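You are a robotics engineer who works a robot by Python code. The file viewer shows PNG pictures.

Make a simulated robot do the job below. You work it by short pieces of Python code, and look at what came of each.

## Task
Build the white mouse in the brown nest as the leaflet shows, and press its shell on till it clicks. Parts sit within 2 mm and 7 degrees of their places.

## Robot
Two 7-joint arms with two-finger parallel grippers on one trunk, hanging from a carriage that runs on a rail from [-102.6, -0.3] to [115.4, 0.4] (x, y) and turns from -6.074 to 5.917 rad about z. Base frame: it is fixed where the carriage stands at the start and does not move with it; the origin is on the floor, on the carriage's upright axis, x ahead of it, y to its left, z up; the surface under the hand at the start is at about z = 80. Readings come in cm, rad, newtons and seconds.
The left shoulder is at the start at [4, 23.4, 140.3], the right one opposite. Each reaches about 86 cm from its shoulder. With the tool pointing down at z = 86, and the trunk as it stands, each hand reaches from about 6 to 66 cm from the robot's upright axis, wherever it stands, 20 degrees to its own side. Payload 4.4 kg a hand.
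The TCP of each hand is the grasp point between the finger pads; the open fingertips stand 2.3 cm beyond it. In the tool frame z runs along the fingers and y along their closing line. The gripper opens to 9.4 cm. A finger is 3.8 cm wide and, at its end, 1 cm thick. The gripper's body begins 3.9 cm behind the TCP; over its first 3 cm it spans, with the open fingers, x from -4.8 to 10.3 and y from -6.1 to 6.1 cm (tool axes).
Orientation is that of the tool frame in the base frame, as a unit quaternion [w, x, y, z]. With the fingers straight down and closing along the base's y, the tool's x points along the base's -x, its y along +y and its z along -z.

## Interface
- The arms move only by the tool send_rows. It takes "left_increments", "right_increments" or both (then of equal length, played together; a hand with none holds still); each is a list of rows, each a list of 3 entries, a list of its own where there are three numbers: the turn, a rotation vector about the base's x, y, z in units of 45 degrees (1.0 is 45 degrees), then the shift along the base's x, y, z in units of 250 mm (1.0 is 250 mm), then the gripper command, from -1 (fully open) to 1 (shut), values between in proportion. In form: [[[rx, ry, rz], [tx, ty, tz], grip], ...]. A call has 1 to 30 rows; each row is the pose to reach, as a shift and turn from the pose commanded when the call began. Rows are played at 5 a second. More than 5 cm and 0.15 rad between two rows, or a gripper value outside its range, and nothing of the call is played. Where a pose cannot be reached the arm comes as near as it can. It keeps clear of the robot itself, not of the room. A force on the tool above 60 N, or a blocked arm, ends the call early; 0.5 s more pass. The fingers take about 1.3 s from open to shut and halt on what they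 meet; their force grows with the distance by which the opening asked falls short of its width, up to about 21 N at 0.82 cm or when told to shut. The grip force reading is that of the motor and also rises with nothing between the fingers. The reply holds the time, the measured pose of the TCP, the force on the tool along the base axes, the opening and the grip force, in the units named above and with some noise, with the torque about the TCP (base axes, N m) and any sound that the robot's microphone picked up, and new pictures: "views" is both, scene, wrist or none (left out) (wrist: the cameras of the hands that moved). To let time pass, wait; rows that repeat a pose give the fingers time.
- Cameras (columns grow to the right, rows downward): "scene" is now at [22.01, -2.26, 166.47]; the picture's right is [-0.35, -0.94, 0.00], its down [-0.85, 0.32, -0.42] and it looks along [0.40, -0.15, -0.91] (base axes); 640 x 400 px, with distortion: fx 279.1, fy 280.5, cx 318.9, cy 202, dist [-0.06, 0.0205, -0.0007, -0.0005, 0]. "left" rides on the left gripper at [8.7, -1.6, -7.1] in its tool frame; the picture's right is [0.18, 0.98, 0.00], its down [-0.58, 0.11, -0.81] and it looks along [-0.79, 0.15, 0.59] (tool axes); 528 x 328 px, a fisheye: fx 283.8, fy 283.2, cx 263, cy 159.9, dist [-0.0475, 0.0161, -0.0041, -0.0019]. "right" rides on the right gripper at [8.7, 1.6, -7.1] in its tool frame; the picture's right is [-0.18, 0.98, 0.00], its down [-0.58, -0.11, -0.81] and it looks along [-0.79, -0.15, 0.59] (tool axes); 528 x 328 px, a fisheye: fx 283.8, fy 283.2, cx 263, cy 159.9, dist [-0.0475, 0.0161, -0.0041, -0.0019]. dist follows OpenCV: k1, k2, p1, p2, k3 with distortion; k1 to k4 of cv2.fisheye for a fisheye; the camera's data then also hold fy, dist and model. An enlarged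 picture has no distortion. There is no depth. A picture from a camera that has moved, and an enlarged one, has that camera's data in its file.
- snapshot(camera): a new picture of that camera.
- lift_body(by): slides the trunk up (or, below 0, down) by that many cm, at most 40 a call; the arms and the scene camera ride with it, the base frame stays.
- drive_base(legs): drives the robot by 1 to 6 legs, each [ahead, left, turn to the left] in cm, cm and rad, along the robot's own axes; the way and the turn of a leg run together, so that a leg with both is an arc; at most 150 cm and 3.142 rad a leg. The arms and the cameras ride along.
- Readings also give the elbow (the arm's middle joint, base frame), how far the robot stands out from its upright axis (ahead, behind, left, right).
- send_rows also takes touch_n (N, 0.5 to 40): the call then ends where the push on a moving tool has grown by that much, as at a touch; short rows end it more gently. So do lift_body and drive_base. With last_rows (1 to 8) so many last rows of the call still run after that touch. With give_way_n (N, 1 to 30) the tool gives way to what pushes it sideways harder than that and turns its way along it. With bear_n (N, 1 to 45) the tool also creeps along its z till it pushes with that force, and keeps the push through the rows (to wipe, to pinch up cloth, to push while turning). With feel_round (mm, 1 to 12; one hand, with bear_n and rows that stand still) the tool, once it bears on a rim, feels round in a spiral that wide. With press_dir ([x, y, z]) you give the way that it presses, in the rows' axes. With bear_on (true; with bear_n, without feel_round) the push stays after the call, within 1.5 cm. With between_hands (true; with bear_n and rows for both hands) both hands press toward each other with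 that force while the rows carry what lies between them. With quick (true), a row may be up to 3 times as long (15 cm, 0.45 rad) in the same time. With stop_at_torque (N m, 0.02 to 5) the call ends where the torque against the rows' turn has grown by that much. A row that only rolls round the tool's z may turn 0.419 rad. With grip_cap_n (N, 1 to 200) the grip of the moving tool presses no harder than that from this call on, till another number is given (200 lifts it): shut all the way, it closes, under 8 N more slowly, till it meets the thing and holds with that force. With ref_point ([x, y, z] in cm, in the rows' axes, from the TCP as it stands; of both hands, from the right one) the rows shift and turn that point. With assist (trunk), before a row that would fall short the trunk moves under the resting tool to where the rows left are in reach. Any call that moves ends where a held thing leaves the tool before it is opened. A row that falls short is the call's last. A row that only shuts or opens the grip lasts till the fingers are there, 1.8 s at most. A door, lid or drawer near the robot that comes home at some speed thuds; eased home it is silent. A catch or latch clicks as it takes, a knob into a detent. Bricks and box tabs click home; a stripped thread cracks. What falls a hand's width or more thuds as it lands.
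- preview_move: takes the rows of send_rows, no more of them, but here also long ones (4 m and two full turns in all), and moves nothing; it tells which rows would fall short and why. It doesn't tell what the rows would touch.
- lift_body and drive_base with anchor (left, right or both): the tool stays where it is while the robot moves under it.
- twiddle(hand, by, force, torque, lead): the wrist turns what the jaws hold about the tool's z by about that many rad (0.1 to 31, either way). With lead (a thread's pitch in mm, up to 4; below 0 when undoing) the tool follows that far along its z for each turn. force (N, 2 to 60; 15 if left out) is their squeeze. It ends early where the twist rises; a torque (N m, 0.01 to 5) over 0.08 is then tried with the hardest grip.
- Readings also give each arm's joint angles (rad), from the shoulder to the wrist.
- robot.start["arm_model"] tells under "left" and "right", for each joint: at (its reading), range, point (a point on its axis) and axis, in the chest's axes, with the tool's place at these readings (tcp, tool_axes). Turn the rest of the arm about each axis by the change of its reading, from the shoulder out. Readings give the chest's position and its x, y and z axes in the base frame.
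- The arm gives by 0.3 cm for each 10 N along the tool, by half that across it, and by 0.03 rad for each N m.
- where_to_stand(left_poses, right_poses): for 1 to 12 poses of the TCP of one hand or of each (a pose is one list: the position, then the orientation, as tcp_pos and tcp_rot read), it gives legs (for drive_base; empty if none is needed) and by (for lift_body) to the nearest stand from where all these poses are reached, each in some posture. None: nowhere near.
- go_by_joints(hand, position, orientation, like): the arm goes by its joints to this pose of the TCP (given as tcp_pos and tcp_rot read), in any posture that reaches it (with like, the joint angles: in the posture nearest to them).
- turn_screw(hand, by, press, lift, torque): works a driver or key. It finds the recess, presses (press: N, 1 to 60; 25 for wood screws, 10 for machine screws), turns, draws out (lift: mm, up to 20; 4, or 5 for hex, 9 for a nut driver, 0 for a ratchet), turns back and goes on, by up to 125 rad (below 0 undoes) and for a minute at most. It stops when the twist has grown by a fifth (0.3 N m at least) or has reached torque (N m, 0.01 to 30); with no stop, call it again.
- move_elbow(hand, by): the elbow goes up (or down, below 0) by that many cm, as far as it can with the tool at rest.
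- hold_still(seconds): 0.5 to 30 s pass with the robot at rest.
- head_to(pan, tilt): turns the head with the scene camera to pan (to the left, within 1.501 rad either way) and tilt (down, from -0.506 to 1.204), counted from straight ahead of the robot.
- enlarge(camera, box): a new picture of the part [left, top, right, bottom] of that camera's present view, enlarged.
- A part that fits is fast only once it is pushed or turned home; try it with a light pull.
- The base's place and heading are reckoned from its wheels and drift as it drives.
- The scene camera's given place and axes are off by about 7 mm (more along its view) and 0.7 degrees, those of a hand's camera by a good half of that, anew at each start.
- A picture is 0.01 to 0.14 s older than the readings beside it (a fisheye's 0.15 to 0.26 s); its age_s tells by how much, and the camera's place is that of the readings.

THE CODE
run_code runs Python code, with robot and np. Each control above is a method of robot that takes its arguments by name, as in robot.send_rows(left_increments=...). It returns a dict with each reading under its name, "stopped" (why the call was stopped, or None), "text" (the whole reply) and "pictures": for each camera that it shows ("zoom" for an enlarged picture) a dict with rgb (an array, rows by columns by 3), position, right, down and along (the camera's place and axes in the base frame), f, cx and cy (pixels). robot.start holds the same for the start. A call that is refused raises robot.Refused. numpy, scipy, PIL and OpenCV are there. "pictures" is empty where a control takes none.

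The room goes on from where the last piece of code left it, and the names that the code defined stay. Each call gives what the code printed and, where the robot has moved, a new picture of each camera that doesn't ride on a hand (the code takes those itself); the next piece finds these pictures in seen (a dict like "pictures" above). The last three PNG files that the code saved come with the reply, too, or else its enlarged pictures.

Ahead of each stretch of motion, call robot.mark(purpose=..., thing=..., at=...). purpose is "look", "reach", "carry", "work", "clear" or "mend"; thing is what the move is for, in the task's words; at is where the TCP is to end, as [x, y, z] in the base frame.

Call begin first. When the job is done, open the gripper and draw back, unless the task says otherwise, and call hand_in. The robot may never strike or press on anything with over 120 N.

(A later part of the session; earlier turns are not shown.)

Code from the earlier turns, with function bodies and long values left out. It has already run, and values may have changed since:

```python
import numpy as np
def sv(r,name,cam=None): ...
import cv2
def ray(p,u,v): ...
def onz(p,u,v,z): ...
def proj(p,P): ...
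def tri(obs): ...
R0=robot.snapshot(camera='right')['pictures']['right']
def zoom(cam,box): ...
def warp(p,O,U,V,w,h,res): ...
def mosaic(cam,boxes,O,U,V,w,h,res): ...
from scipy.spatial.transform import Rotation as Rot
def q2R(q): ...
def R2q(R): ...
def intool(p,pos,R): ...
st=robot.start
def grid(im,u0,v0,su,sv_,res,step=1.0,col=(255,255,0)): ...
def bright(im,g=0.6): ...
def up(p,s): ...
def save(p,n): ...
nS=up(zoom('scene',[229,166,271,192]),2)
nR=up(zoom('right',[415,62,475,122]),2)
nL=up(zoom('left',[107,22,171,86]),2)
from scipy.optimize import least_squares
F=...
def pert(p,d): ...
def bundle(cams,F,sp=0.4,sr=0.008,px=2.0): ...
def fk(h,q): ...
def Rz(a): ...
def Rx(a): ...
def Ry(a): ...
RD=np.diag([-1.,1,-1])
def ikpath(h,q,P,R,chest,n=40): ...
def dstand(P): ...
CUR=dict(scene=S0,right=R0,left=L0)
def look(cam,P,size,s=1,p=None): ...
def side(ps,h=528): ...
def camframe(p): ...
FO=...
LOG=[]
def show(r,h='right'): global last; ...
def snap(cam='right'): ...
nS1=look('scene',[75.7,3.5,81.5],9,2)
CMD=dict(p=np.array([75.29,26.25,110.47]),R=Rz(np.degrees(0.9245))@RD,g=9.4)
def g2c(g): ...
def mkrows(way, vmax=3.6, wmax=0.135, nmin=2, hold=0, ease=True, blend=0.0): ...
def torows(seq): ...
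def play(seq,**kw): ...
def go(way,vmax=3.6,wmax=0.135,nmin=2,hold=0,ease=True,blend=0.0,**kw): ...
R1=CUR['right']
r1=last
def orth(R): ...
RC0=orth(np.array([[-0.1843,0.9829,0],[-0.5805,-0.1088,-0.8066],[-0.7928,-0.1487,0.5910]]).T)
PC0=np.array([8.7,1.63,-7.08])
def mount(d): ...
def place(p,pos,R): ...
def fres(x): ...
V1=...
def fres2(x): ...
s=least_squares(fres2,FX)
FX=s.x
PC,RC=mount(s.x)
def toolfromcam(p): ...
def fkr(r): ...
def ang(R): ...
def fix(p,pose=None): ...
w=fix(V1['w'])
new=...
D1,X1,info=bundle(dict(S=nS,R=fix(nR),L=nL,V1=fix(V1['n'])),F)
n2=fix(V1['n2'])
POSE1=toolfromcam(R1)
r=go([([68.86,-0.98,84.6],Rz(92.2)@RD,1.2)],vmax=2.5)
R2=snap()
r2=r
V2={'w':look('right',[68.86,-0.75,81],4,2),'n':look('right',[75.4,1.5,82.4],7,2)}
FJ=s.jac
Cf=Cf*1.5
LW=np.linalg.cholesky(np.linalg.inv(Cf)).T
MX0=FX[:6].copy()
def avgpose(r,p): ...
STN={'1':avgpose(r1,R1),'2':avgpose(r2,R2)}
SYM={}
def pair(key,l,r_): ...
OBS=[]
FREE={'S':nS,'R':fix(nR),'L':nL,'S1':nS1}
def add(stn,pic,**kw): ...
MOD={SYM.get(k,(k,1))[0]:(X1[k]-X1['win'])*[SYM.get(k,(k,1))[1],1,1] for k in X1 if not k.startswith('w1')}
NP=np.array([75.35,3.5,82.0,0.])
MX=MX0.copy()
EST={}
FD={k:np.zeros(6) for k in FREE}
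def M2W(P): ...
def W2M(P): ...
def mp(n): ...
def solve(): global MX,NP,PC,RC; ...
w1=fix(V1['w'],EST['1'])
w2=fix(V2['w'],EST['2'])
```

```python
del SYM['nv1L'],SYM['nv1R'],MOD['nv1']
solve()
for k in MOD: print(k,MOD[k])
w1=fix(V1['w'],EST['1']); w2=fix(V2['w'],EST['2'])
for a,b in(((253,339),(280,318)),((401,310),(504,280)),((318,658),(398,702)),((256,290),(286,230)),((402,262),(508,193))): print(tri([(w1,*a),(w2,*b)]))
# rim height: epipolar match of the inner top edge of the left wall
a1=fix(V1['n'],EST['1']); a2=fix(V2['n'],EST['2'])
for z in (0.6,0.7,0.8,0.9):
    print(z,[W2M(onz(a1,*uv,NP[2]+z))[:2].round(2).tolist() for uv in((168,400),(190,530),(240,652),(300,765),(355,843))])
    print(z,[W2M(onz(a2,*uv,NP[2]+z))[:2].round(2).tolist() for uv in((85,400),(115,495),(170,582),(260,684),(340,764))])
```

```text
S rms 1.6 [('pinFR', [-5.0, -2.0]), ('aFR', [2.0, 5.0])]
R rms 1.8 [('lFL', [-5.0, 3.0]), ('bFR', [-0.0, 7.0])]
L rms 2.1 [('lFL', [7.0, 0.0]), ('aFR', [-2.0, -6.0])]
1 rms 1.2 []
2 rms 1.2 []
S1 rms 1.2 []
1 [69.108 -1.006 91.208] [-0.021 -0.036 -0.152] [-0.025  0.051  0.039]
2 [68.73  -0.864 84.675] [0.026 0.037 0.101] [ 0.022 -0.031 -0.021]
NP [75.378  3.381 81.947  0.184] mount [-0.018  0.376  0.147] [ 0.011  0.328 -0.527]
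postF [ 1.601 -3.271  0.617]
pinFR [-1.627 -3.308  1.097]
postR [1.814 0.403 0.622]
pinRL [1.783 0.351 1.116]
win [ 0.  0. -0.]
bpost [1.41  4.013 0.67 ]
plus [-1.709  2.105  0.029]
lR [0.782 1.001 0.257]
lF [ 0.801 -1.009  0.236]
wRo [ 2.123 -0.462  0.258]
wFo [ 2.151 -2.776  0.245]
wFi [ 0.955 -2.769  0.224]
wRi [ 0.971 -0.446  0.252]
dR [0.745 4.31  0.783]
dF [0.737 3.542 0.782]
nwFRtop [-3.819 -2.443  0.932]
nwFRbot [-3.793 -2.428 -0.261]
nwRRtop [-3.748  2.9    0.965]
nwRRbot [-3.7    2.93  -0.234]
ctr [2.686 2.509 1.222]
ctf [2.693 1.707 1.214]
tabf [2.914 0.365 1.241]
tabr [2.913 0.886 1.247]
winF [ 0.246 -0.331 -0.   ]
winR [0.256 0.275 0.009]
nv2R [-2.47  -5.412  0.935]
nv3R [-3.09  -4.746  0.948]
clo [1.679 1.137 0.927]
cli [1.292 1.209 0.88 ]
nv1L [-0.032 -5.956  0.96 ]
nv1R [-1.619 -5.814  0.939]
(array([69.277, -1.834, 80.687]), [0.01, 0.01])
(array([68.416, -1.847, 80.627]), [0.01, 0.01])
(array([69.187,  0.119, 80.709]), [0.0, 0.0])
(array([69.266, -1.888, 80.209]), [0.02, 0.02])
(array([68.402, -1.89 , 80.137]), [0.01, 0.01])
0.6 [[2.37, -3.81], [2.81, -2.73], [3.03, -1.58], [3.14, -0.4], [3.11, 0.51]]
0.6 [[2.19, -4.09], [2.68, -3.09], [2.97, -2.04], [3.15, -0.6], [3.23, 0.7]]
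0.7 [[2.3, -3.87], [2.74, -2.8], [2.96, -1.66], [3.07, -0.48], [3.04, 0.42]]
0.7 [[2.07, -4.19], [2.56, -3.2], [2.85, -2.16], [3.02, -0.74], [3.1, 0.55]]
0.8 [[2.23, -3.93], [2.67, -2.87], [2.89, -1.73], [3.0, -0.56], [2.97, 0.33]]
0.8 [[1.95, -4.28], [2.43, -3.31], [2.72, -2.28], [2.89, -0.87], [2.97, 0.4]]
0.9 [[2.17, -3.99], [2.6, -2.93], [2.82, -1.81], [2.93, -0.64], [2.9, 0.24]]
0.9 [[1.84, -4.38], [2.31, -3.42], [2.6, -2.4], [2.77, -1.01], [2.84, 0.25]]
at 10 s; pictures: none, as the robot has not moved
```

```python
r=robot.hold_still(seconds=0.5); show(r); R2b=snap()
for n,(p,R) in dict(cam=toolfromcam(R2b),fk=fkr(r),rd=(np.array(r['right_tcp_pos']),q2R(r['right_tcp_rot']))).items(): print(n,p,ang(R))
V2b={'w':look('right',[68.86,-0.75,81],4,2,p=R2),'n':look('right',[75.4,1.5,82.4],7,2,p=R2)}
def gray(p): return cv2.cvtColor(np.asarray(p['rgb']).astype('uint8'),cv2.COLOR_RGB2GRAY)
def track(a,b,u,v,h=25,srch=60,guess=None):
    A=gray(a);B=gray(b); u,v=int(round(u)),int(round(v)); gu,gv=(u,v) if guess is None else [int(round(x)) for x in guess]
    T=A[v-h:v+h+1,u-h:u+h+1]; x0=max(0,gu-h-srch); y0=max(0,gv-h-srch); W=B[y0:gv+h+srch+1,x0:gu+h+srch+1]
    m=cv2.matchTemplate(W,T,cv2.TM_CCOEFF_NORMED); _,sc,_,l=cv2.minMaxLoc(m); return (x0+l[0]+h,y0+l[1]+h),round(sc,2)
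for uv in((280,318),(504,280),(398,702),(545,347)): print(uv,track(V2['w'],V2b['w'],*uv))
for uv in((235,468),(661,635),(452,192)): print(uv,track(V2['n'],V2b['n'],*uv))
print(V2['w']['f'],V2['w']['cx'],V2b['w']['cx'])
```

```text
t 10.8 stop None pos [68.71, -0.93, 84.59] rot [-0.001, 0.721, -0.693, 0.001] F [0.5, -0.1, -0.1] T [0.04, -0.02, -0.02] gap 1.16 gf 0.1
   q [-0.035, 1.021, -0.815, 1.836, 0.693, -1.066, 0.058] elbow [69.2, -28.14, 119.1] clear 20.6 chest [22.83, 0.11, 140.23]
    left_mean force : [0.3, 0.01, -0.08]
    right_mean force : [0.23, -0.01, 0.52]
cam [68.659 -0.907 84.662] [-0.183 -0.004 -0.023]
fk [68.736 -0.834 84.583] [-0.075 -0.019 -0.059]
rd [68.71 -0.93 84.59] [ 0.003 -0.162  0.069]
(280, 318) ((280, 357), 0.99)
(504, 280) ((508, 320), 0.97)
(398, 702) ((400, 741), 1.0)
(545, 347) ((540, 353), 0.98)
(235, 468) ((226, 494), 1.0)
(661, 635) ((657, 658), 0.99)
(452, 192) ((441, 220), 1.0)
3387.8 573.1 573.1
at 11 s; pictures: scene, 117_zoom.png, 118_zoom.png
```

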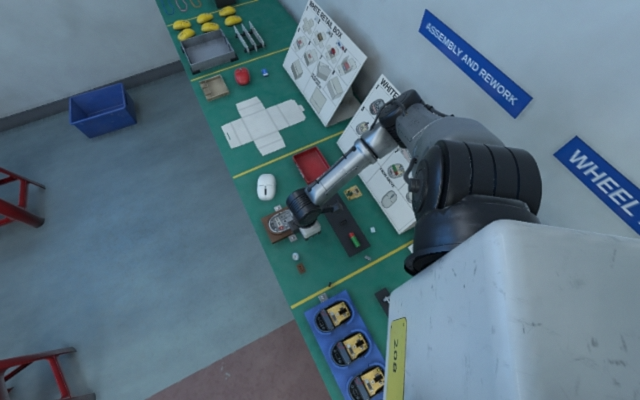

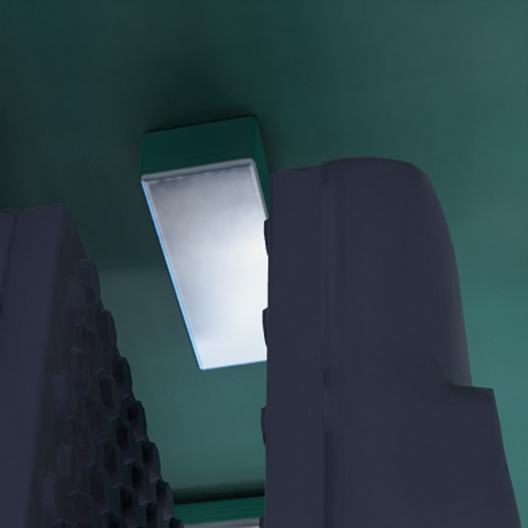

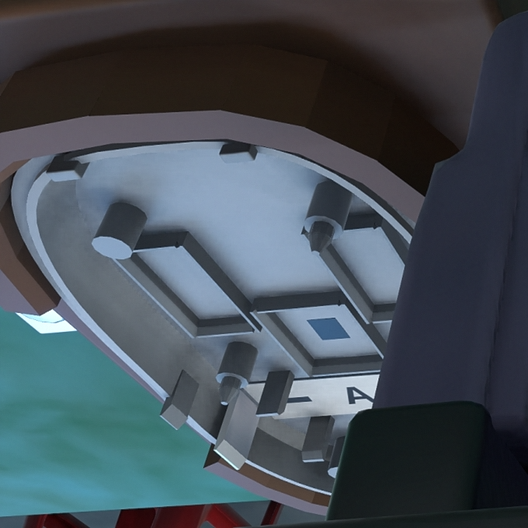

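```python
r2b=r
FC={'m':zoom('right',[168,76,256,164]),'m2':zoom('right',[160,140,248,228]),'p':zoom('right',[240,65,328,153])}
save(side([bright(up(FC['m'],1.5)['rgb']),bright(up(FC['p'],1.5)['rgb'])]),'a.png')
save(bright(up(FC['m2'],1.5)['rgb']),'b.png')
b2=zoom('right',[305,200,420,288]); b1=zoom('right',[70,215,158,303])
save(side([FO['body2'],b2]),'c.png')
print(track(FO['body2'],b2,75,230,40,10),track(FO['body1'],b1,125,215,40,10),track(FO['m'],FO['m_b'],330,300,60,10),track(FO['p'],FO['p_b'],130,380,50,10))
```

```text
((75, 230), 0.65) ((124, 214), 0.38) ((330, 300), 0.78) ((130, 376), 0.63)
at 11 s; pictures: a.png, b.png, c.png
```

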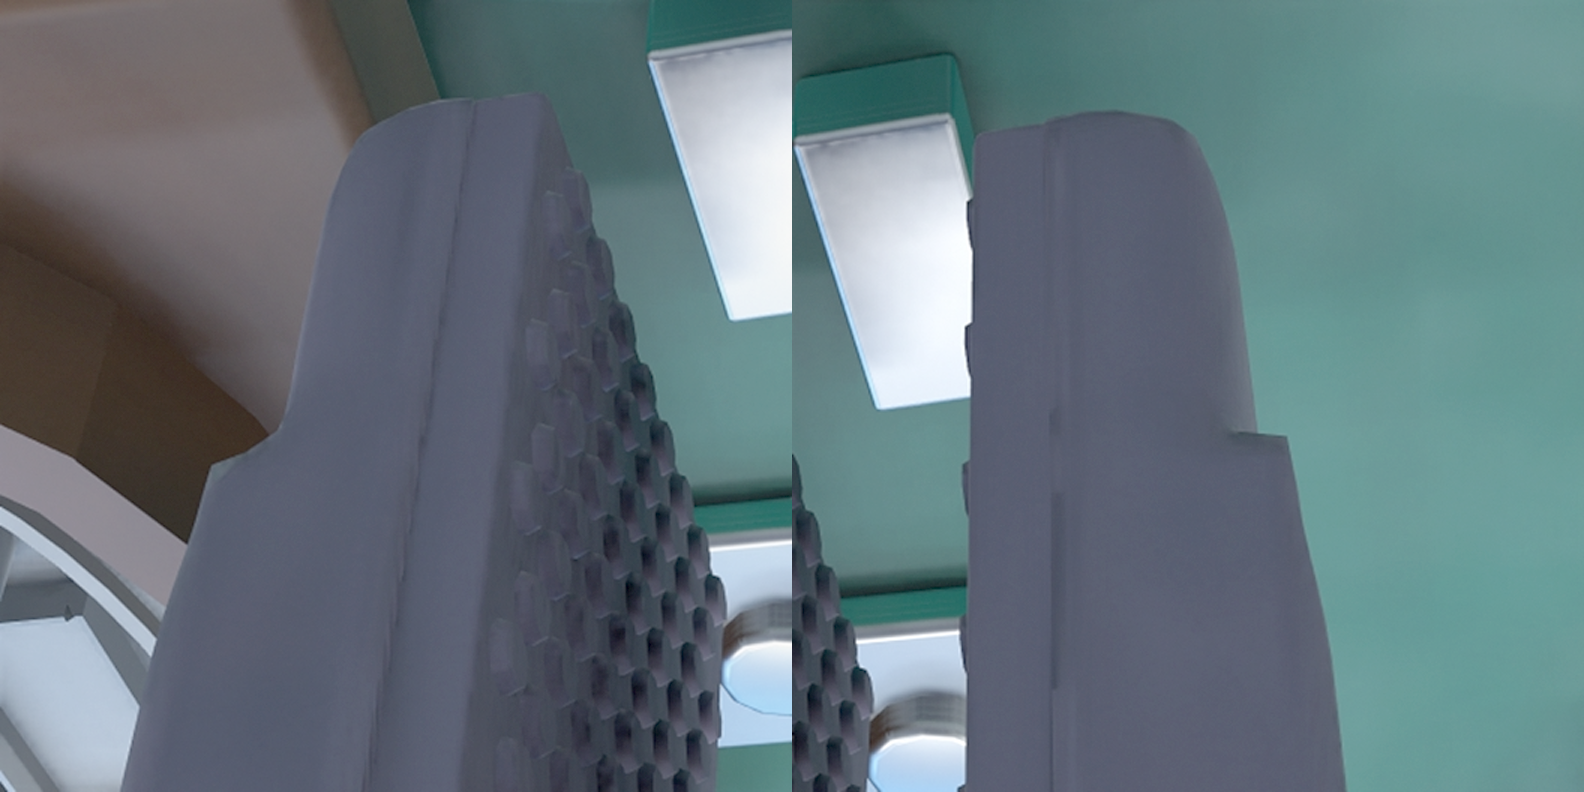

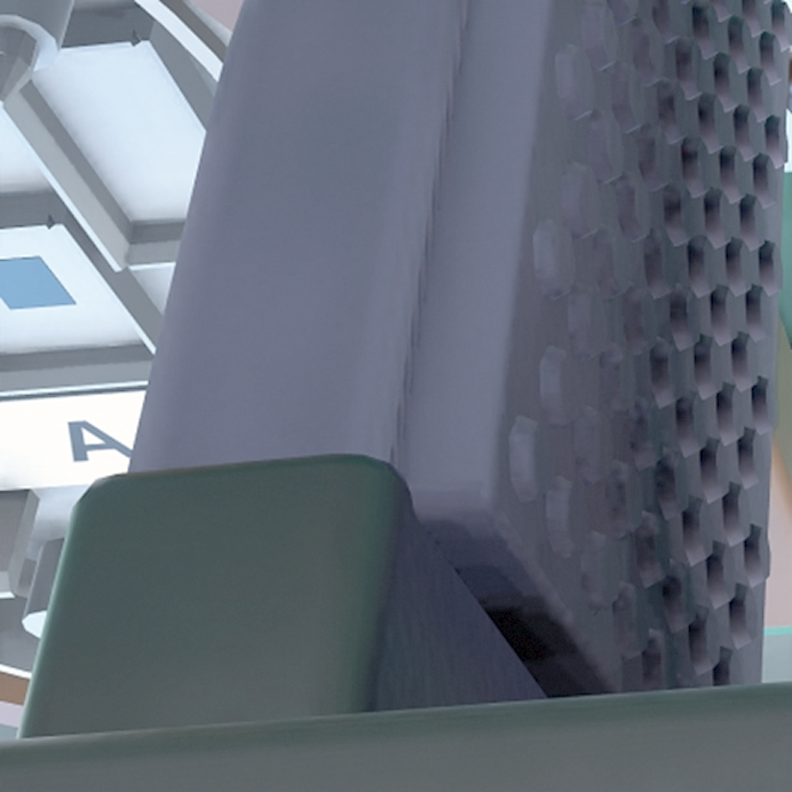

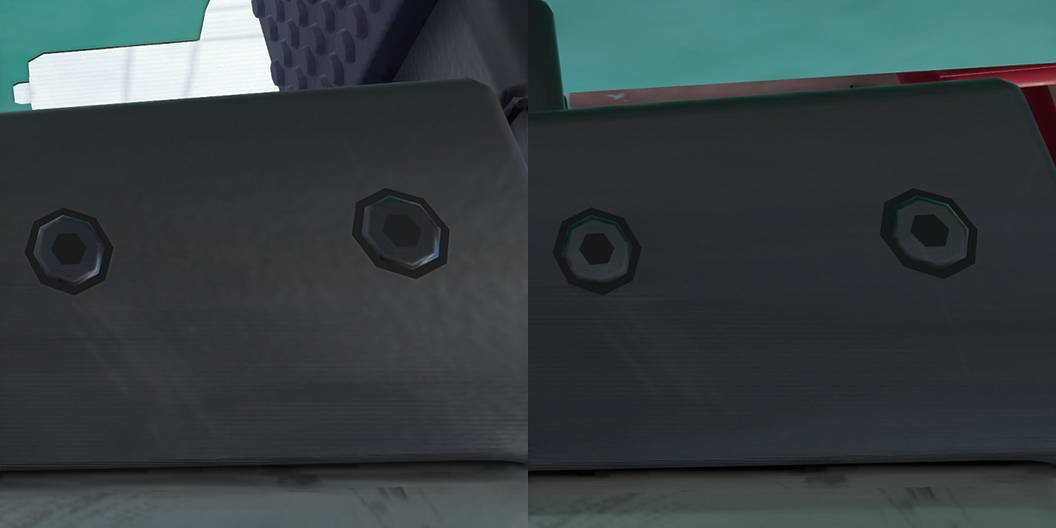

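```python
I={k:up(v,1.5) for k,v in dict(mo=FO['m_b'],mc=FC['m'],po=FO['p_b'],pc=FC['p'],m2o=FO['m2'],m2c=FC['m2']).items()}
fo=[('A','mo',403,133),('A','mc',473,100),('A','po',195,192),('A','pc',250,123),
('B','mo',462,126),('B','mc',546,92),('B','po',131,202),('B','pc',182,133),
('C','mo',734,503),('C','mc',722,605),('D','m2o',295,482),('D','m2c',490,497),
('E','mo',128,425),('E','mc',211,464),('E','po',505,428),('E','pc',495,436)]
fl=[('mo',661,790),('m2o',734,588),('mc',717,790),('m2c',761,683),('po',97,790)]
def fres2(x):
    o=fres(x); o[-3]*=0.3; o[-1]=(x[14]-1.17)/0.03; return o
x0=FX.copy(); x0[14]=1.17
s=least_squares(fres2,x0); FX=s.x; print(s.x,np.degrees(s.x[3:6])); print(fres2(s.x).round(1)); PC,RC=mount(s.x); print(PC)
FJ=s.jac; Cf=np.linalg.inv(FJ.T@FJ)[:6,:6]*1.5; LW=np.linalg.cholesky(np.linalg.inv(Cf)).T; MX0=FX[:6].copy(); MX=MX0.copy()
FREE['1']=fix(V1['n'],STN['1']); FREE['2']=fix(V2['n'],STN['2']); FD['1']=np.zeros(6); FD['2']=np.zeros(6)
old1=STN.pop('1'); old2=STN.pop('2'); STN['2b']=avgpose(r2b,R2b)
O2=[]
for o in OBS:
    if o[0]=='2':
        uv,sc=track(V2['n'],V2b['n'],o[3],o[4],15,20,guess=(o[3]-6,o[4]+24))
        if sc>0.9: O2.append(('2b',V2b['n'],o[2],*uv))
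    else: O2.append((o[0],FREE[o[0]],*o[2:]))
OBS[:]=O2; FREE.pop('2'); FD.pop('2')
solve(); print(FD)
for k in ('postF','postR','bpost','wRo','wFo','wFi','wRi','nwFRtop','nwFRbot'): print(k,MOD[k])
w1=pert(fix(V1['w'],old1),FD['1']); w2=fix(V2b['w'],EST['2b'])
for a,b in(((253,339),(280,357)),((401,310),(508,320)),((318,658),(400,741)),((256,290),track(V2['w'],V2b['w'],286,230)[0]),((402,262),track(V2['w'],V2b['w'],508,193)[0])): print(tri([(w1,*a),(w2,*b)]))
```

```text
[-0.307  0.351  0.528  0.003  0.001 -0.007  0.063  0.408 -2.824  1.864
  1.335  0.13   1.89   9.415  1.158] [ 0.163  0.034 -0.402]
[ 0.2 -0.   0.6  0.1 -1.   0.7  1.5 -0.3 -2.1 -0.3 -0.  -0.8 -0.2  0.1
 -2.   0.3  0.   0.2  0.6 -0.3  0.1 -0.5 -1.   0.3 -0.  -0.3 -0.7  0.7
 -0.9 -1.1  0.   0.6 -0.1 -0.6 -0.  -0.6 -2.2 -1.2  1.4  2.1  0.6  0.1
 -1.4 -0.1  0.3 -0.4]
[ 8.393  1.981 -6.552]
S rms 1.6 [('aFR', [2.0, 5.0])]
R rms 1.8 [('lFL', [-5.0, 3.0]), ('bFR', [-0.0, 7.0])]
L rms 2.1 [('lFL', [7.0, 0.0]), ('aFR', [-2.0, -6.0])]
1 rms 1.1 []
2b rms 1.3 [('bFL', [5.0, -0.0])]
S1 rms 1.2 []
2b [68.703 -0.892 84.609] [ 0.001 -0.001 -0.003] [-0.007  0.003  0.023]
NP [75.355  3.633 81.865  0.146] mount [-0.311  0.345  0.524] [ 0.143  0.066 -0.42 ]
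{'S': array([ 0.001,  0.41 , -0.184,  0.002,  0.003, -0.006]), 'R': array([ 0.253, -0.063, -0.043, -0.004,  0.002, -0.001]), 'L': array([-0.339, -0.168,  0.905,  0.002, -0.003, -0.001]), 'S1': array([-0.03 ,  0.102, -0.095,  0.006,  0.002, -0.005]), '1': array([-0.03 , -0.113, -0.048,  0.001,  0.002,  0.002])}
postF [ 1.593 -3.271  0.591]
postR [1.811 0.393 0.612]
bpost [1.406 3.996 0.667]
wRo [ 2.118 -0.469  0.244]
wFo [ 2.141 -2.778  0.224]
wFi [ 0.951 -2.77   0.205]
wRi [ 0.968 -0.454  0.239]
nwFRtop [-3.8   -2.448  0.9  ]
nwFRbot [-3.782 -2.43  -0.282]
(array([69.283, -1.564, 80.578]), [0.01, 0.01])
(array([68.422, -1.584, 80.537]), [0.0, 0.0])
(array([69.191,  0.372, 80.619]), [0.01, 0.01])
(array([69.271, -1.605, 80.086]), [0.01, 0.01])
(array([68.412, -1.614, 80.028]), [0.0, 0.0])
at 11 s; pictures: none, as the robot has not moved
```

```python
CMD['p']=EST['2b'][0].copy()
def settle(name=None,t=0.5):
    r=robot.hold_still(seconds=t); show(r); p=snap(); global NOW
    NOW=avgpose(r,p); print('   avg',NOW[0],'-cmd',NOW[0]-CMD['p'],ang(NOW[1]))
    if name: STN[name]=NOW
    return p
def lk(P,size,s=2):
    return look('right',P,size,s,p=fix(CUR['right'],NOW))
def lkt(Pt,size,s=2):
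    return lk(NOW[0]+NOW[1]@np.array(Pt,float),size,s)
def tool(p): return place(p,PC,RC)
def onplane(p,u,v,ax,val):
    d=ray(p,u,v); o=np.array(p['position']); return o+d*(val-o[ax])/d[ax]
go([([68.79,-0.85,82.64],Rz(92.5)@RD,None)],vmax=1.5)
r=go([(None,None,0)],nmin=1,grip_cap_n=5)
settle()
G1=lkt([0,0,2.3],4); save(G1,'a.png')
```

```text
t 11.9 stop None pos [68.88, -0.9, 82.66] rot [0.001, 0.723, -0.691, 0.001] F [0.3, 0.1, -0.7] T [-0.01, -0.02, 0.03] gap 1.16 gf 0.1
   q [-0.026, 0.984, -0.827, 1.77, 0.684, -1.037, 0.023] elbow [68.56, -27.87, 117.52] clear 19.8 chest [22.83, 0.11, 140.23]
    right joints allow a turn about the tool's z of : [4.363, -3.84]
   cmd [68.79 -0.85 82.64] err [ 0.09 -0.05  0.02] [-0.162 -0.004  0.093]
t 12.7 stop None pos [68.89, -0.9, 82.67] rot [0.001, 0.723, -0.691, 0.001] F [0.0, 0.3, 0.1] T [-0.01, 0.02, -0.01] gap 0.89 gf 3.9
   q [-0.026, 0.984, -0.827, 1.77, 0.684, -1.037, 0.023] elbow [68.56, -27.87, 117.52] clear 19.8 chest [22.83, 0.11, 140.23]
    left_mean force : [0.36, -0.17, -0.07]
    right_mean force : [0.1, 0.02, -0.16]
    right joints allow a turn about the tool's z of : [4.363, -3.84]
   cmd [68.79 -0.85 82.64] err [ 0.1  -0.05  0.03] [-0.162 -0.004  0.093]
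t 13.2 stop None pos [68.88, -0.89, 82.67] rot [0.001, 0.723, -0.691, 0.001] F [0.1, 0.5, -0.1] T [-0.02, 0.02, 0.01] gap 0.89 gf 3.0
   q [-0.026, 0.984, -0.827, 1.77, 0.684, -1.037, 0.023] elbow [68.56, -27.87, 117.52] clear 19.8 chest [22.83, 0.11, 140.23]
    left_mean force : [0.1, 0.46, 0.0]
    right_mean force : [0.39, 0.43, 0.21]
   avg [68.885 -0.828 82.708] -cmd [0.095 0.022 0.068] [-0.047 -0.005  0.12 ]
at 13 s; pictures: scene, a.png
```

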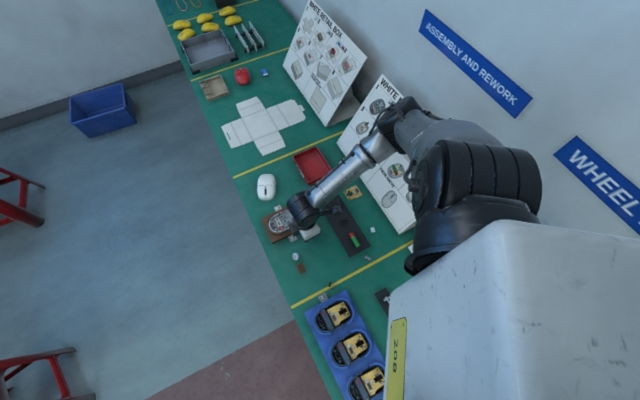

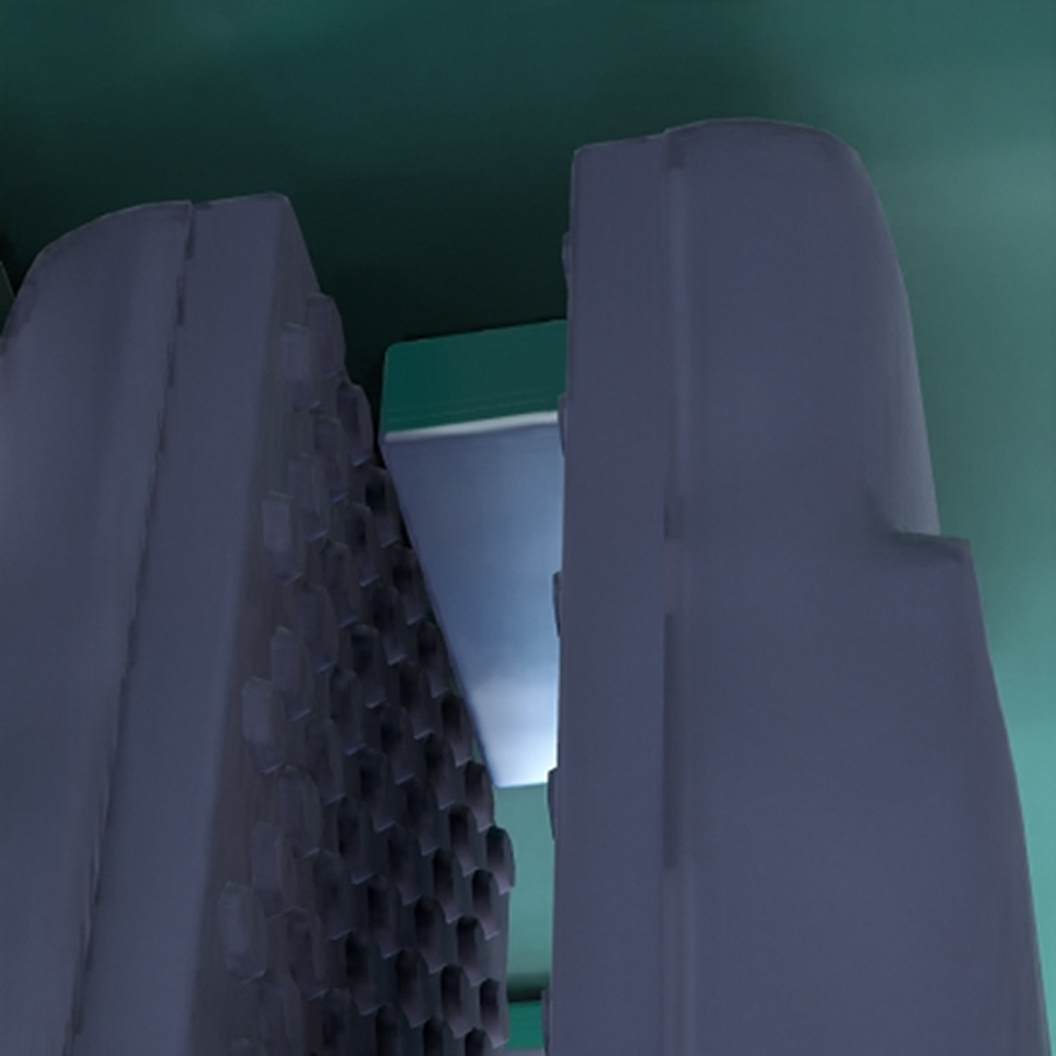

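```python
g=tool(G1)
print([onplane(g,*uv,1,-0.45) for uv in((378,437),(497,788),(385,345))])
zt=NOW[0][2]-80.56
print([onplane(g,*uv,2,z) for uv,z in(((378,437),zt),((497,788),zt),((385,345),zt+0.5))])
T=M2W([-1.55,-1.615-0.24,1.6+2.3]); RN=Rz(90+NP[3])@RD
robot.mark(purpose='carry',thing='first weight',at=[T[0],T[1],85.2])
go([([68.8,-0.85,86.9],None,None),([T[0],T[1],86.9],RN,None),(T,None,None)],vmax=2.0,blend=0.8)
p=settle('3'); save(p,'a.png')
V3={'w':lkt([0,0,2.3],4),'n':lk(M2W([0,-1,0.3]),9,2.5)}
save(V3['w'],'b.png');save(V3['n'],'c.png')
```

```text
[array([ 0.744, -0.45 ,  2.231]), array([-1.342, -0.45 ,  2.28 ]), array([ 0.748, -0.45 ,  2.749])]
[array([ 0.817, -0.427,  2.148]), array([-1.197, -0.414,  2.148]), array([ 0.831, -0.423,  2.648])]
t 15.3 stop None pos [73.87, 1.81, 85.81] rot [0.0, 0.707, -0.707, 0.001] F [0.3, -0.5, 0.0] T [0.0, 0.01, -0.02] gap 0.89 gf 3.2
   q [0.07, 1.009, -0.784, 1.737, 0.812, -1.105, -0.04] elbow [70.77, -26.17, 118.61] clear 21.8 chest [22.83, 0.11, 140.23]
    right joints allow a turn about the tool's z of : [4.363, -3.142]
   cmd [73.809  1.774 85.765] err [0.061 0.036 0.045] [-0.081 -0.081 -0.146]
t 15.8 stop None pos [73.86, 1.76, 85.81] rot [0.0, 0.707, -0.707, 0.001] F [-1.1, -0.4, -1.1] T [0.01, -0.04, -0.01] gap 0.89 gf 3.3
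   q [0.07, 1.011, -0.784, 1.738, 0.812, -1.103, -0.04] elbow [70.41, -26.22, 118.74] clear 21.9 chest [22.83, 0.11, 140.23]
    left_mean force : [0.0, -0.31, 0.13]
    right_mean force : [-0.03, -0.28, -0.02]
   avg [73.851  1.721 85.886] -cmd [ 0.042 -0.053  0.121] [-0.061 -0.01   0.03 ]
at 16 s; pictures: scene, a.png, b.png, c.png
```

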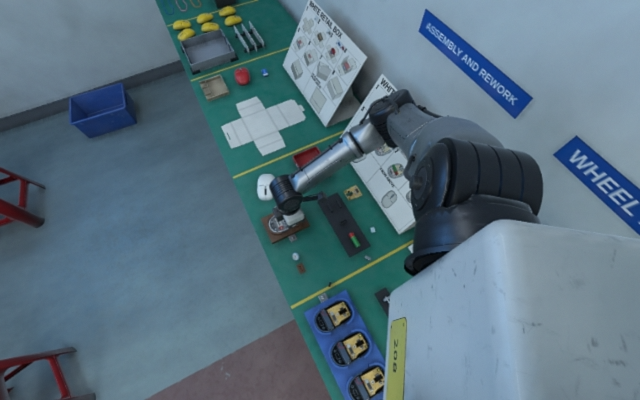

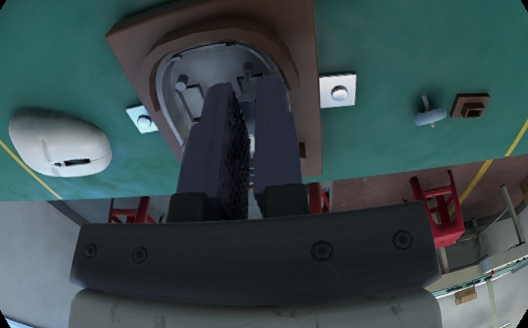

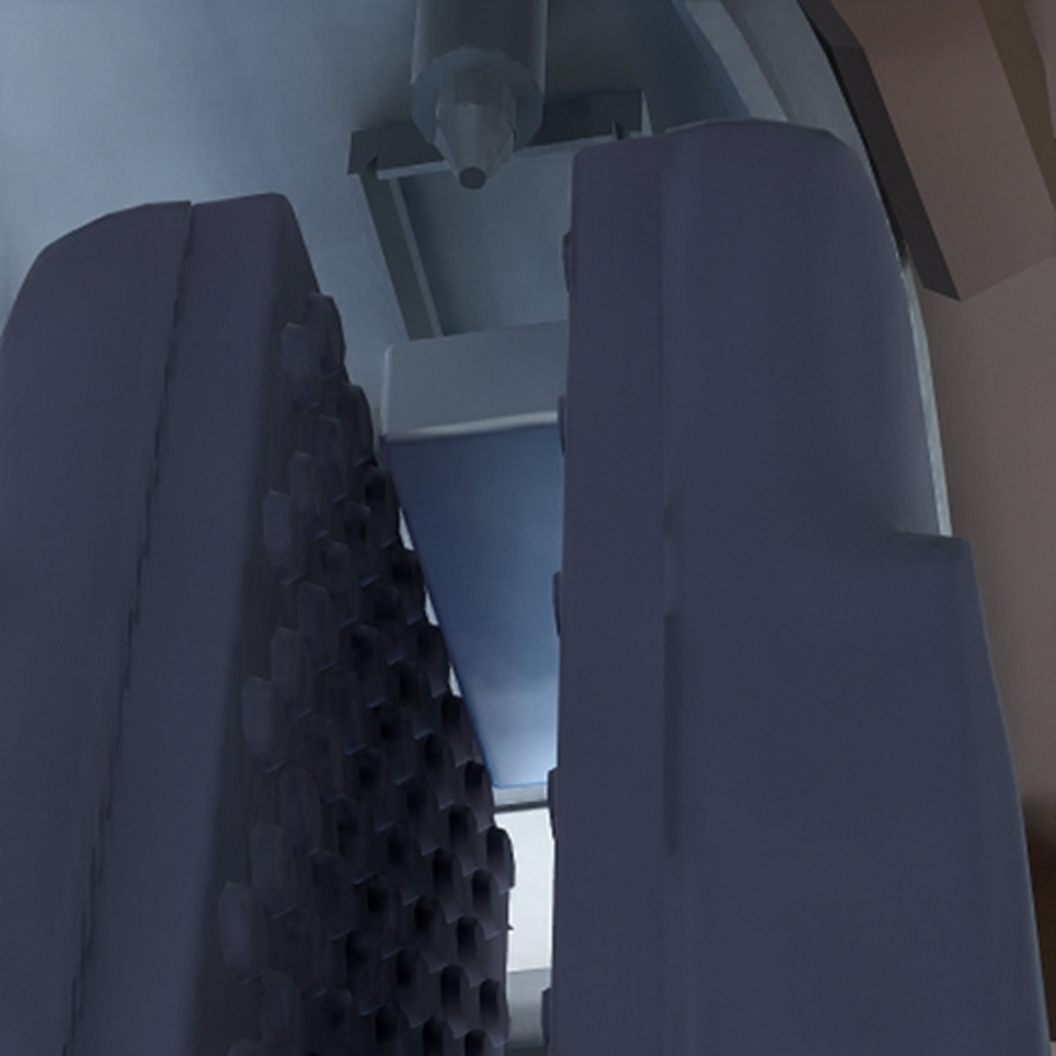

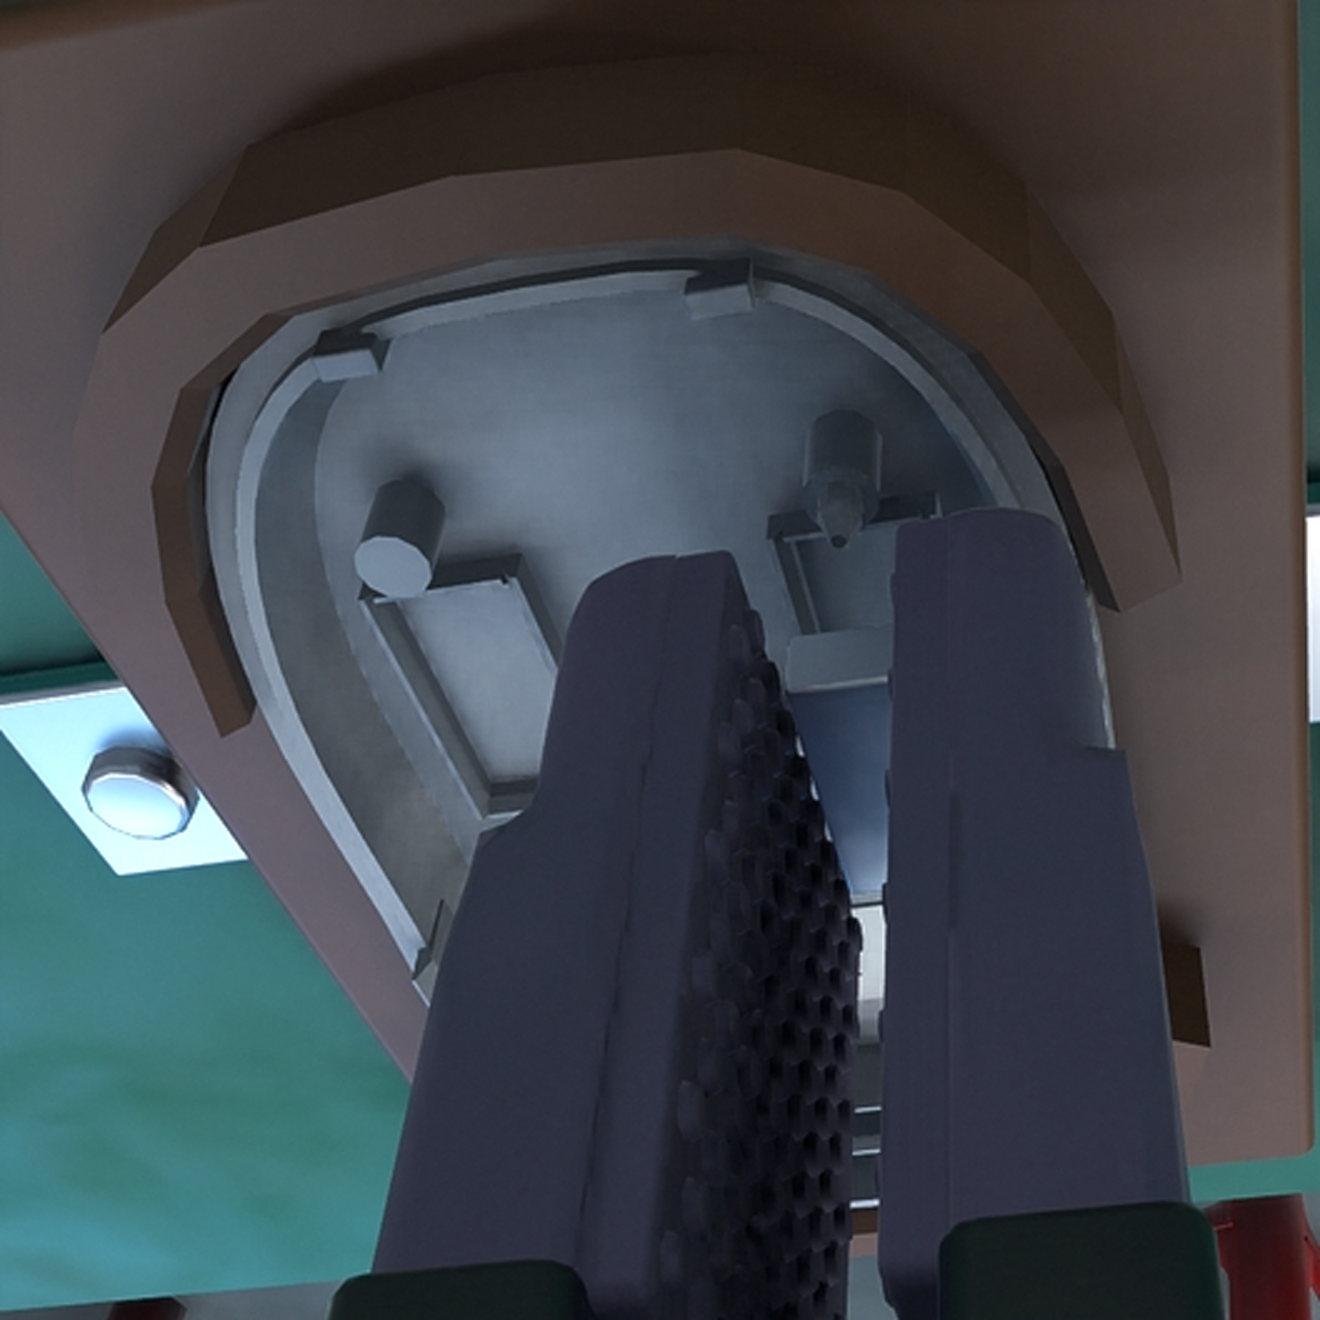

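```python
add('3',V3['n'],postFL=(393,566),pinFR=(838,541),shFR=(841,492),aFL=(359,597),aFR=(516,574),aRL=(483,821),bFL=(767,537),bFR=(943,512),nv1L=(452,175),nv1R=(734,149),nv2R=(906,191),nv3R=(1029,279),nv4R=(1120,407),nwFRtop=(1181,579),nwFRin=(1119,612),nv2L=(198,246),nv3L=(103,333),nwRRtop=(1210,1046),nwRRbot=(1201,947),tabL_f=(412,977),nwFLtop=(221,737))
add('3',V3['w'],pinFR=(473,178),bFL=(349,171),bFR=(648,129))
add('1',FREE['1'],nv2L=(100,149),nv3L=(15,220),nv4R=(957,329),nwFRin=(993,515),nwFLtop=(142,616))
solve()
for k in ('postF','pinFR','wRo','wFo','wFi','wRi','nwFRtop','nwFRin','nwFLtop','nwRRtop'): print(k,MOD[k])
t,R=EST['3']; print(W2M(t),W2M(t+R@[-0.2,0,2.66]),np.degrees(Rot.from_matrix(R@(Rz(90+NP[3])@RD).T).as_rotvec()))
```

```text
S rms 1.8 [('pinFR', [-6.0, -2.0]), ('aFR', [2.0, 6.0])]
R rms 1.7 [('lFL', [-5.0, 3.0]), ('bFR', [0.0, 6.0])]
L rms 2.2 [('lFL', [7.0, 0.0]), ('aFR', [-3.0, -7.0])]
1 rms 1.1 []
2b rms 1.2 []
S1 rms 1.4 [('bFR', [3.0, 4.0])]
3 rms 1.8 [('shFR', [-0.0, 6.0]), ('bFR', [-6.0, 1.0])]
3 rms 2.5 [('bFR', [-5.0, -1.0])]
2b [68.729 -0.87  84.612] [0.028 0.02  0.001] [-0.012  0.022  0.06 ]
3 [73.825  1.696 85.881] [-0.027 -0.025 -0.005] [ 0.021 -0.02  -0.034]
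NP [75.41   3.704 81.843  0.179] mount [-0.299  0.347  0.533] [ 0.152 -0.008 -0.418]
postF [ 1.599 -3.28   0.583]
pinFR [-1.61  -3.303  1.063]
wRo [ 2.121 -0.469  0.249]
wFo [ 2.161 -2.78   0.216]
wFi [ 0.943 -2.779  0.205]
wRi [ 0.97  -0.454  0.237]
nwFRtop [-3.796 -2.45   0.885]
nwFRin [-3.351 -2.255  0.888]
nwFLtop [ 3.309 -2.312  0.971]
nwRRtop [-3.7    2.912  0.906]
[-1.591 -2.004  4.038] [-1.59  -1.806  1.378] [-0.04  -0.031 -0.038]
at 16 s; pictures: none, as the robot has not moved
```

```python
def refcam(o):
    return fix(o[1],EST[o[0]]) if o[0] in STN else pert(o[1],FD[o[0]])
def localize(pics,pose=None,refs=None,thr=0.8,verbose=True,skip=()):
    pose=pose or NOW; M=[]
    for pic in pics:
        q=fix(pic,pose); best={}
        for o in OBS:
            if (refs and o[0] not in refs) or o[0] in('S','S1','R','L') or o[2] in skip: continue
            rc=refcam(o); X=M2W(mp(o[2])); X=onz(rc,o[3],o[4],X[2]); uv=proj(q,X)[0]; H,W=pic['rgb'].shape[:2]
            sc=q['f']/np.linalg.norm(X-q['position']); h=int(0.2*sc); sr=int(0.25*sc)
            if not(h+sr<uv[0]<W-h-sr-1 and h+sr<uv[1]<H-h-sr-1): continue
            c=X+np.array([[.3,.3,0],[.3,-.3,0],[-.3,-.3,0],[-.3,.3,0]])
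            Hm=cv2.getPerspectiveTransform(proj(rc,c).astype('float32'),(proj(q,c)-uv+h).astype('float32'))
            T=cv2.warpPerspective(gray(o[1]),Hm,(2*h+1,2*h+1),borderMode=cv2.BORDER_REPLICATE)
            u0,v0=int(round(uv[0])),int(round(uv[1])); Wd=gray(pic)[v0-h-sr:v0+h+sr+1,u0-h-sr:u0+h+sr+1]
            m=cv2.matchTemplate(Wd,T,cv2.TM_CCOEFF_NORMED); _,s_,_,l=cv2.minMaxLoc(m)
            if s_>thr and 0<l[0]<2*sr and 0<l[1]<2*sr and s_>best.get(o[2],(0,))[0]: best[o[2]]=(s_,X,(u0-sr+l[0],v0-sr+l[1]),sc)
        M+=[(pic,n,*b) for n,b in best.items()]
    def rs(d,M):
        ps=(pose[0]+d[:3],Rot.from_rotvec(d[3:]).as_matrix()@pose[1])
        return np.r_[np.concatenate([(proj(fix(pic,ps),X)[0]-uv)/sc/0.012 for pic,n,s_,X,uv,sc in M]),d[:3]/0.2,d[3:]/0.002]
    so=least_squares(rs,np.zeros(6),args=(M,),loss='soft_l1',x_scale='jac'); so=least_squares(rs,so.x,args=(M,),loss='cauchy',x_scale='jac')
    e=np.linalg.norm(so.fun[:-6].reshape(-1,2),axis=1); good=[m for m,x in zip(M,e) if x<2.5]
    so=least_squares(rs,so.x,args=(good,),x_scale='jac'); d=so.x
    ps=(pose[0]+d[:3],Rot.from_rotvec(d[3:]).as_matrix()@pose[1])
    if verbose: print('loc',len(good),'/',len(M),[m[1] for m in good],'rms %.2f'%np.sqrt((so.fun[:-6]**2).mean()),'d',d[:3],np.degrees(d[3:]),'M',W2M(ps[0]),'ang',ang(ps[1]))
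    return ps
def shift(d,**kw): return go([(CMD['p']+np.array(d),None,None)],**kw)
shift(M2W([-1.55,-1.82,3.30])-t,vmax=0.5)
p=settle(); n4=lk(M2W([0,-2,0.3]),9,2.5)
t,R=localize([n4]); print(W2M(t+R@[-0.2,0,2.66])); save(n4,'a.png')
```

```text
t 17.0 stop None pos [73.91, 1.94, 85.19] rot [0.0, 0.707, -0.707, 0.001] F [0.5, -0.9, 0.1] T [-0.01, 0.03, 0.02] gap 0.89 gf 3.0
   q [0.077, 0.991, -0.791, 1.71, 0.806, -1.096, -0.051] elbow [70.39, -25.87, 118.23] clear 21.9 chest [22.82, 0.1, 140.23]
    right joints allow a turn about the tool's z of : [4.363, -3.142]
   cmd [73.85   1.958 85.027] err [ 0.06  -0.018  0.163] [-0.081 -0.081 -0.146]
t 17.5 stop None pos [73.92, 1.94, 85.19] rot [0.0, 0.707, -0.707, 0.001] F [-0.3, -0.3, -0.4] T [0.0, 0.0, -0.01] gap 0.89 gf 3.3
   q [0.077, 0.991, -0.789, 1.71, 0.806, -1.098, -0.051] elbow [70.39, -25.87, 118.23] clear 21.9 chest [22.83, 0.11, 140.23]
    left_mean force : [-0.16, -0.12, -0.19]
    right_mean force : [0.07, 0.16, -0.07]
   avg [73.878  1.951 85.172] -cmd [ 0.028 -0.007  0.145] [-0.118 -0.018  0.025]
loc 15 / 15 ['postFL', 'aFL', 'aFR', 'nv1L', 'nv1R', 'nv2R', 'nv3R', 'nwFRtop', 'nwFRin', 'nv2L', 'nv3L', 'nwRRtop', 'nwRRbot', 'tabL_f', 'nwFLtop'] rms 0.50 d [-0.01   0.031 -0.058] [ 0.089 -0.01   0.023] M [-1.547 -1.718  3.271] ang [-0.029 -0.027  0.048]
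[-1.546 -1.52   0.611]
at 17 s; pictures: scene, a.png
```

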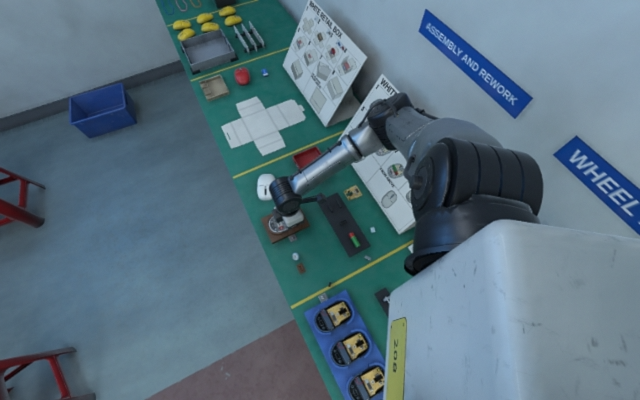

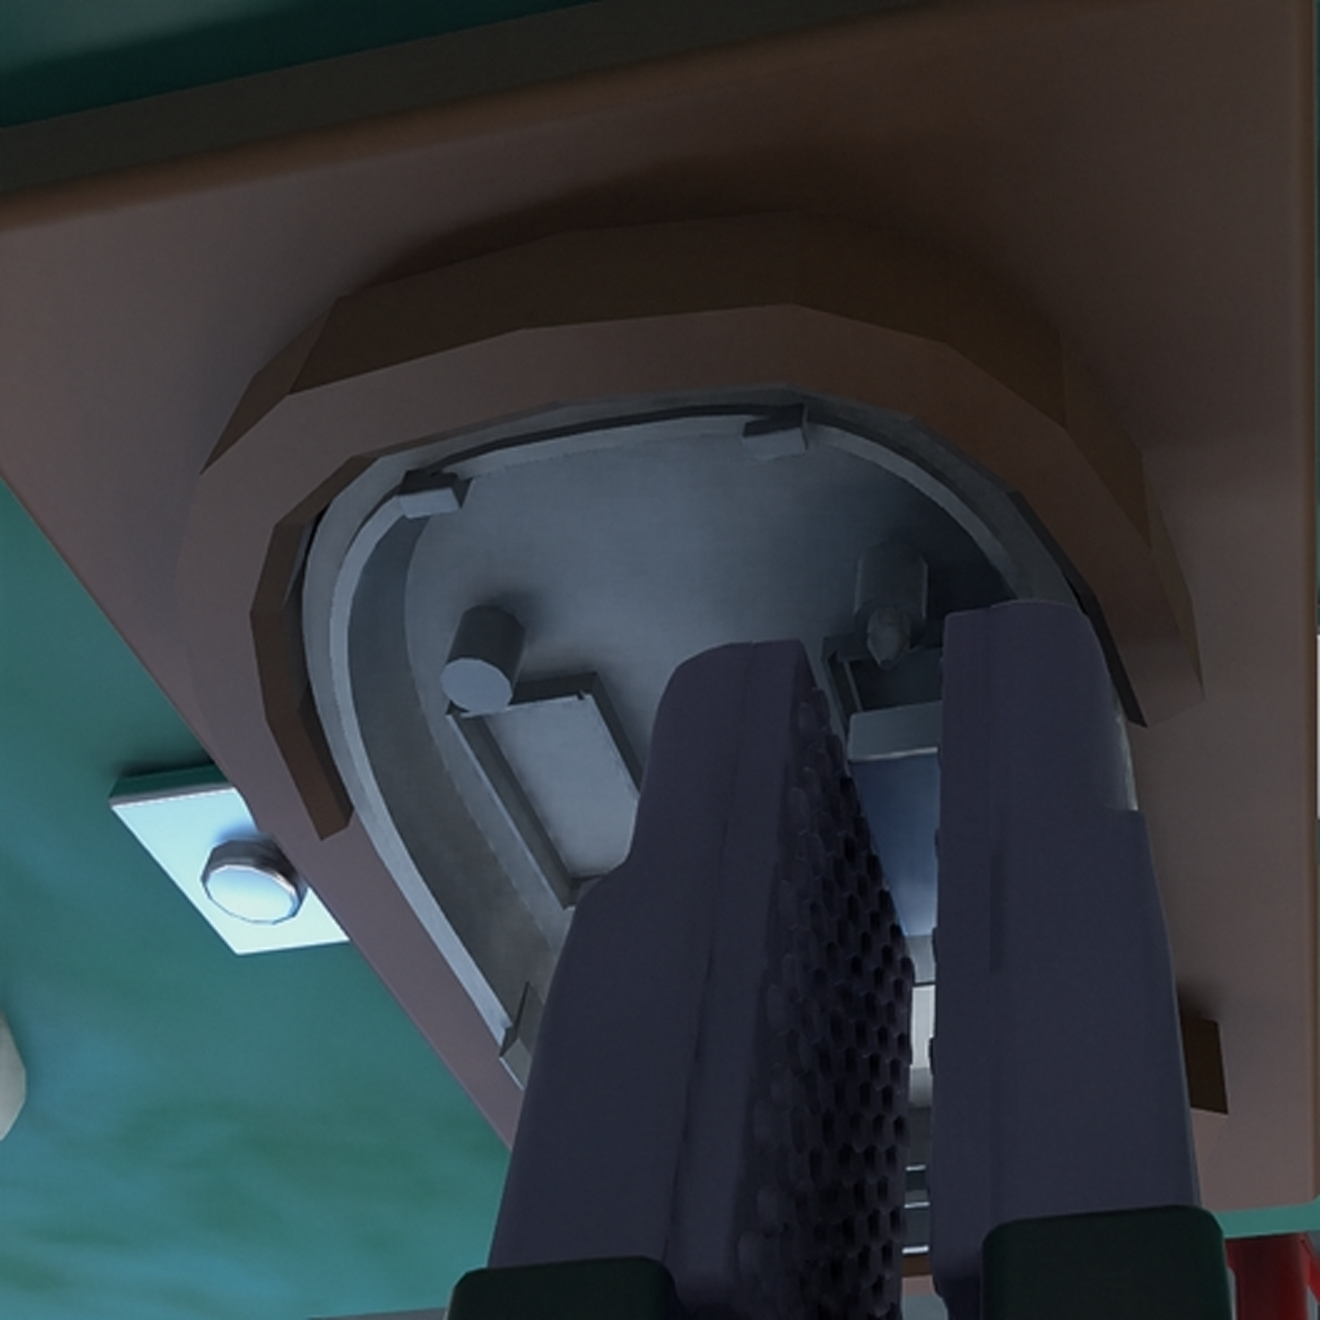

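```python
shift([0,-0.085,0],nmin=1)
p=settle(); n4=lk(M2W([0,-2,0.3]),9,2.5); w4=lkt([0.5,0,2.6],4)
t,R=localize([n4,w4]); c=W2M(t+R@[-0.2,0,2.66]); print(c); save(bright(w4['rgb']),'a.png')
if abs(c[0]+1.55)<0.05 and abs(c[1]+1.62)<0.05:
    robot.mark(purpose='clear',thing='first weight',at=list(CMD['p']+[0,0,2.5]))
    go([(None,None,1.35)],nmin=1,hold=1)
    shift([0,0,2.5],vmax=1.5)
    settle(); w5=lk(M2W([-1.55,-1.6,0.3]),4); save(bright(w5['rgb']),'b.png')
```

```text
t 17.7 stop None pos [73.92, 1.93, 85.19] rot [0.0, 0.707, -0.707, 0.001] F [0.4, -0.2, -0.2] T [-0.03, 0.0, -0.01] gap 0.89 gf 3.0
   q [0.077, 0.991, -0.789, 1.71, 0.806, -1.098, -0.051] elbow [70.39, -25.87, 118.23] clear 21.9 chest [22.83, 0.11, 140.23]
    right joints allow a turn about the tool's z of : [4.363, -3.142]
   cmd [73.85   1.873 85.027] err [0.07  0.057 0.163] [-0.081 -0.081 -0.146]
t 18.2 stop None pos [73.93, 1.93, 85.2] rot [0.0, 0.707, -0.707, 0.001] F [0.5, -0.2, -0.2] T [0.0, 0.05, 0.0] gap 0.89 gf 3.4
   q [0.077, 0.991, -0.789, 1.71, 0.806, -1.098, -0.051] elbow [70.39, -25.87, 118.23] clear 21.9 chest [22.83, 0.11, 140.23]
    left_mean force : [0.02, -0.05, 0.55]
    right_mean force : [0.2, -0.23, 0.03]
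   avg [73.885  1.947 85.179] -cmd [0.035 0.074 0.152] [-0.119 -0.022  0.026]
loc 15 / 15 ['postFL', 'aFL', 'aFR', 'nv1L', 'nv1R', 'nv2R', 'nv3R', 'nwFRtop', 'nwFRin', 'nv2L', 'nv3L', 'nwRRtop', 'nwRRbot', 'tabL_f', 'nwFLtop'] rms 0.48 d [-0.01   0.023 -0.051] [ 0.035 -0.008 -0.003] M [-1.54  -1.729  3.285] ang [-0.084 -0.03   0.022]
[-1.538 -1.533  0.625]
at 18 s; pictures: scene, a.png
```

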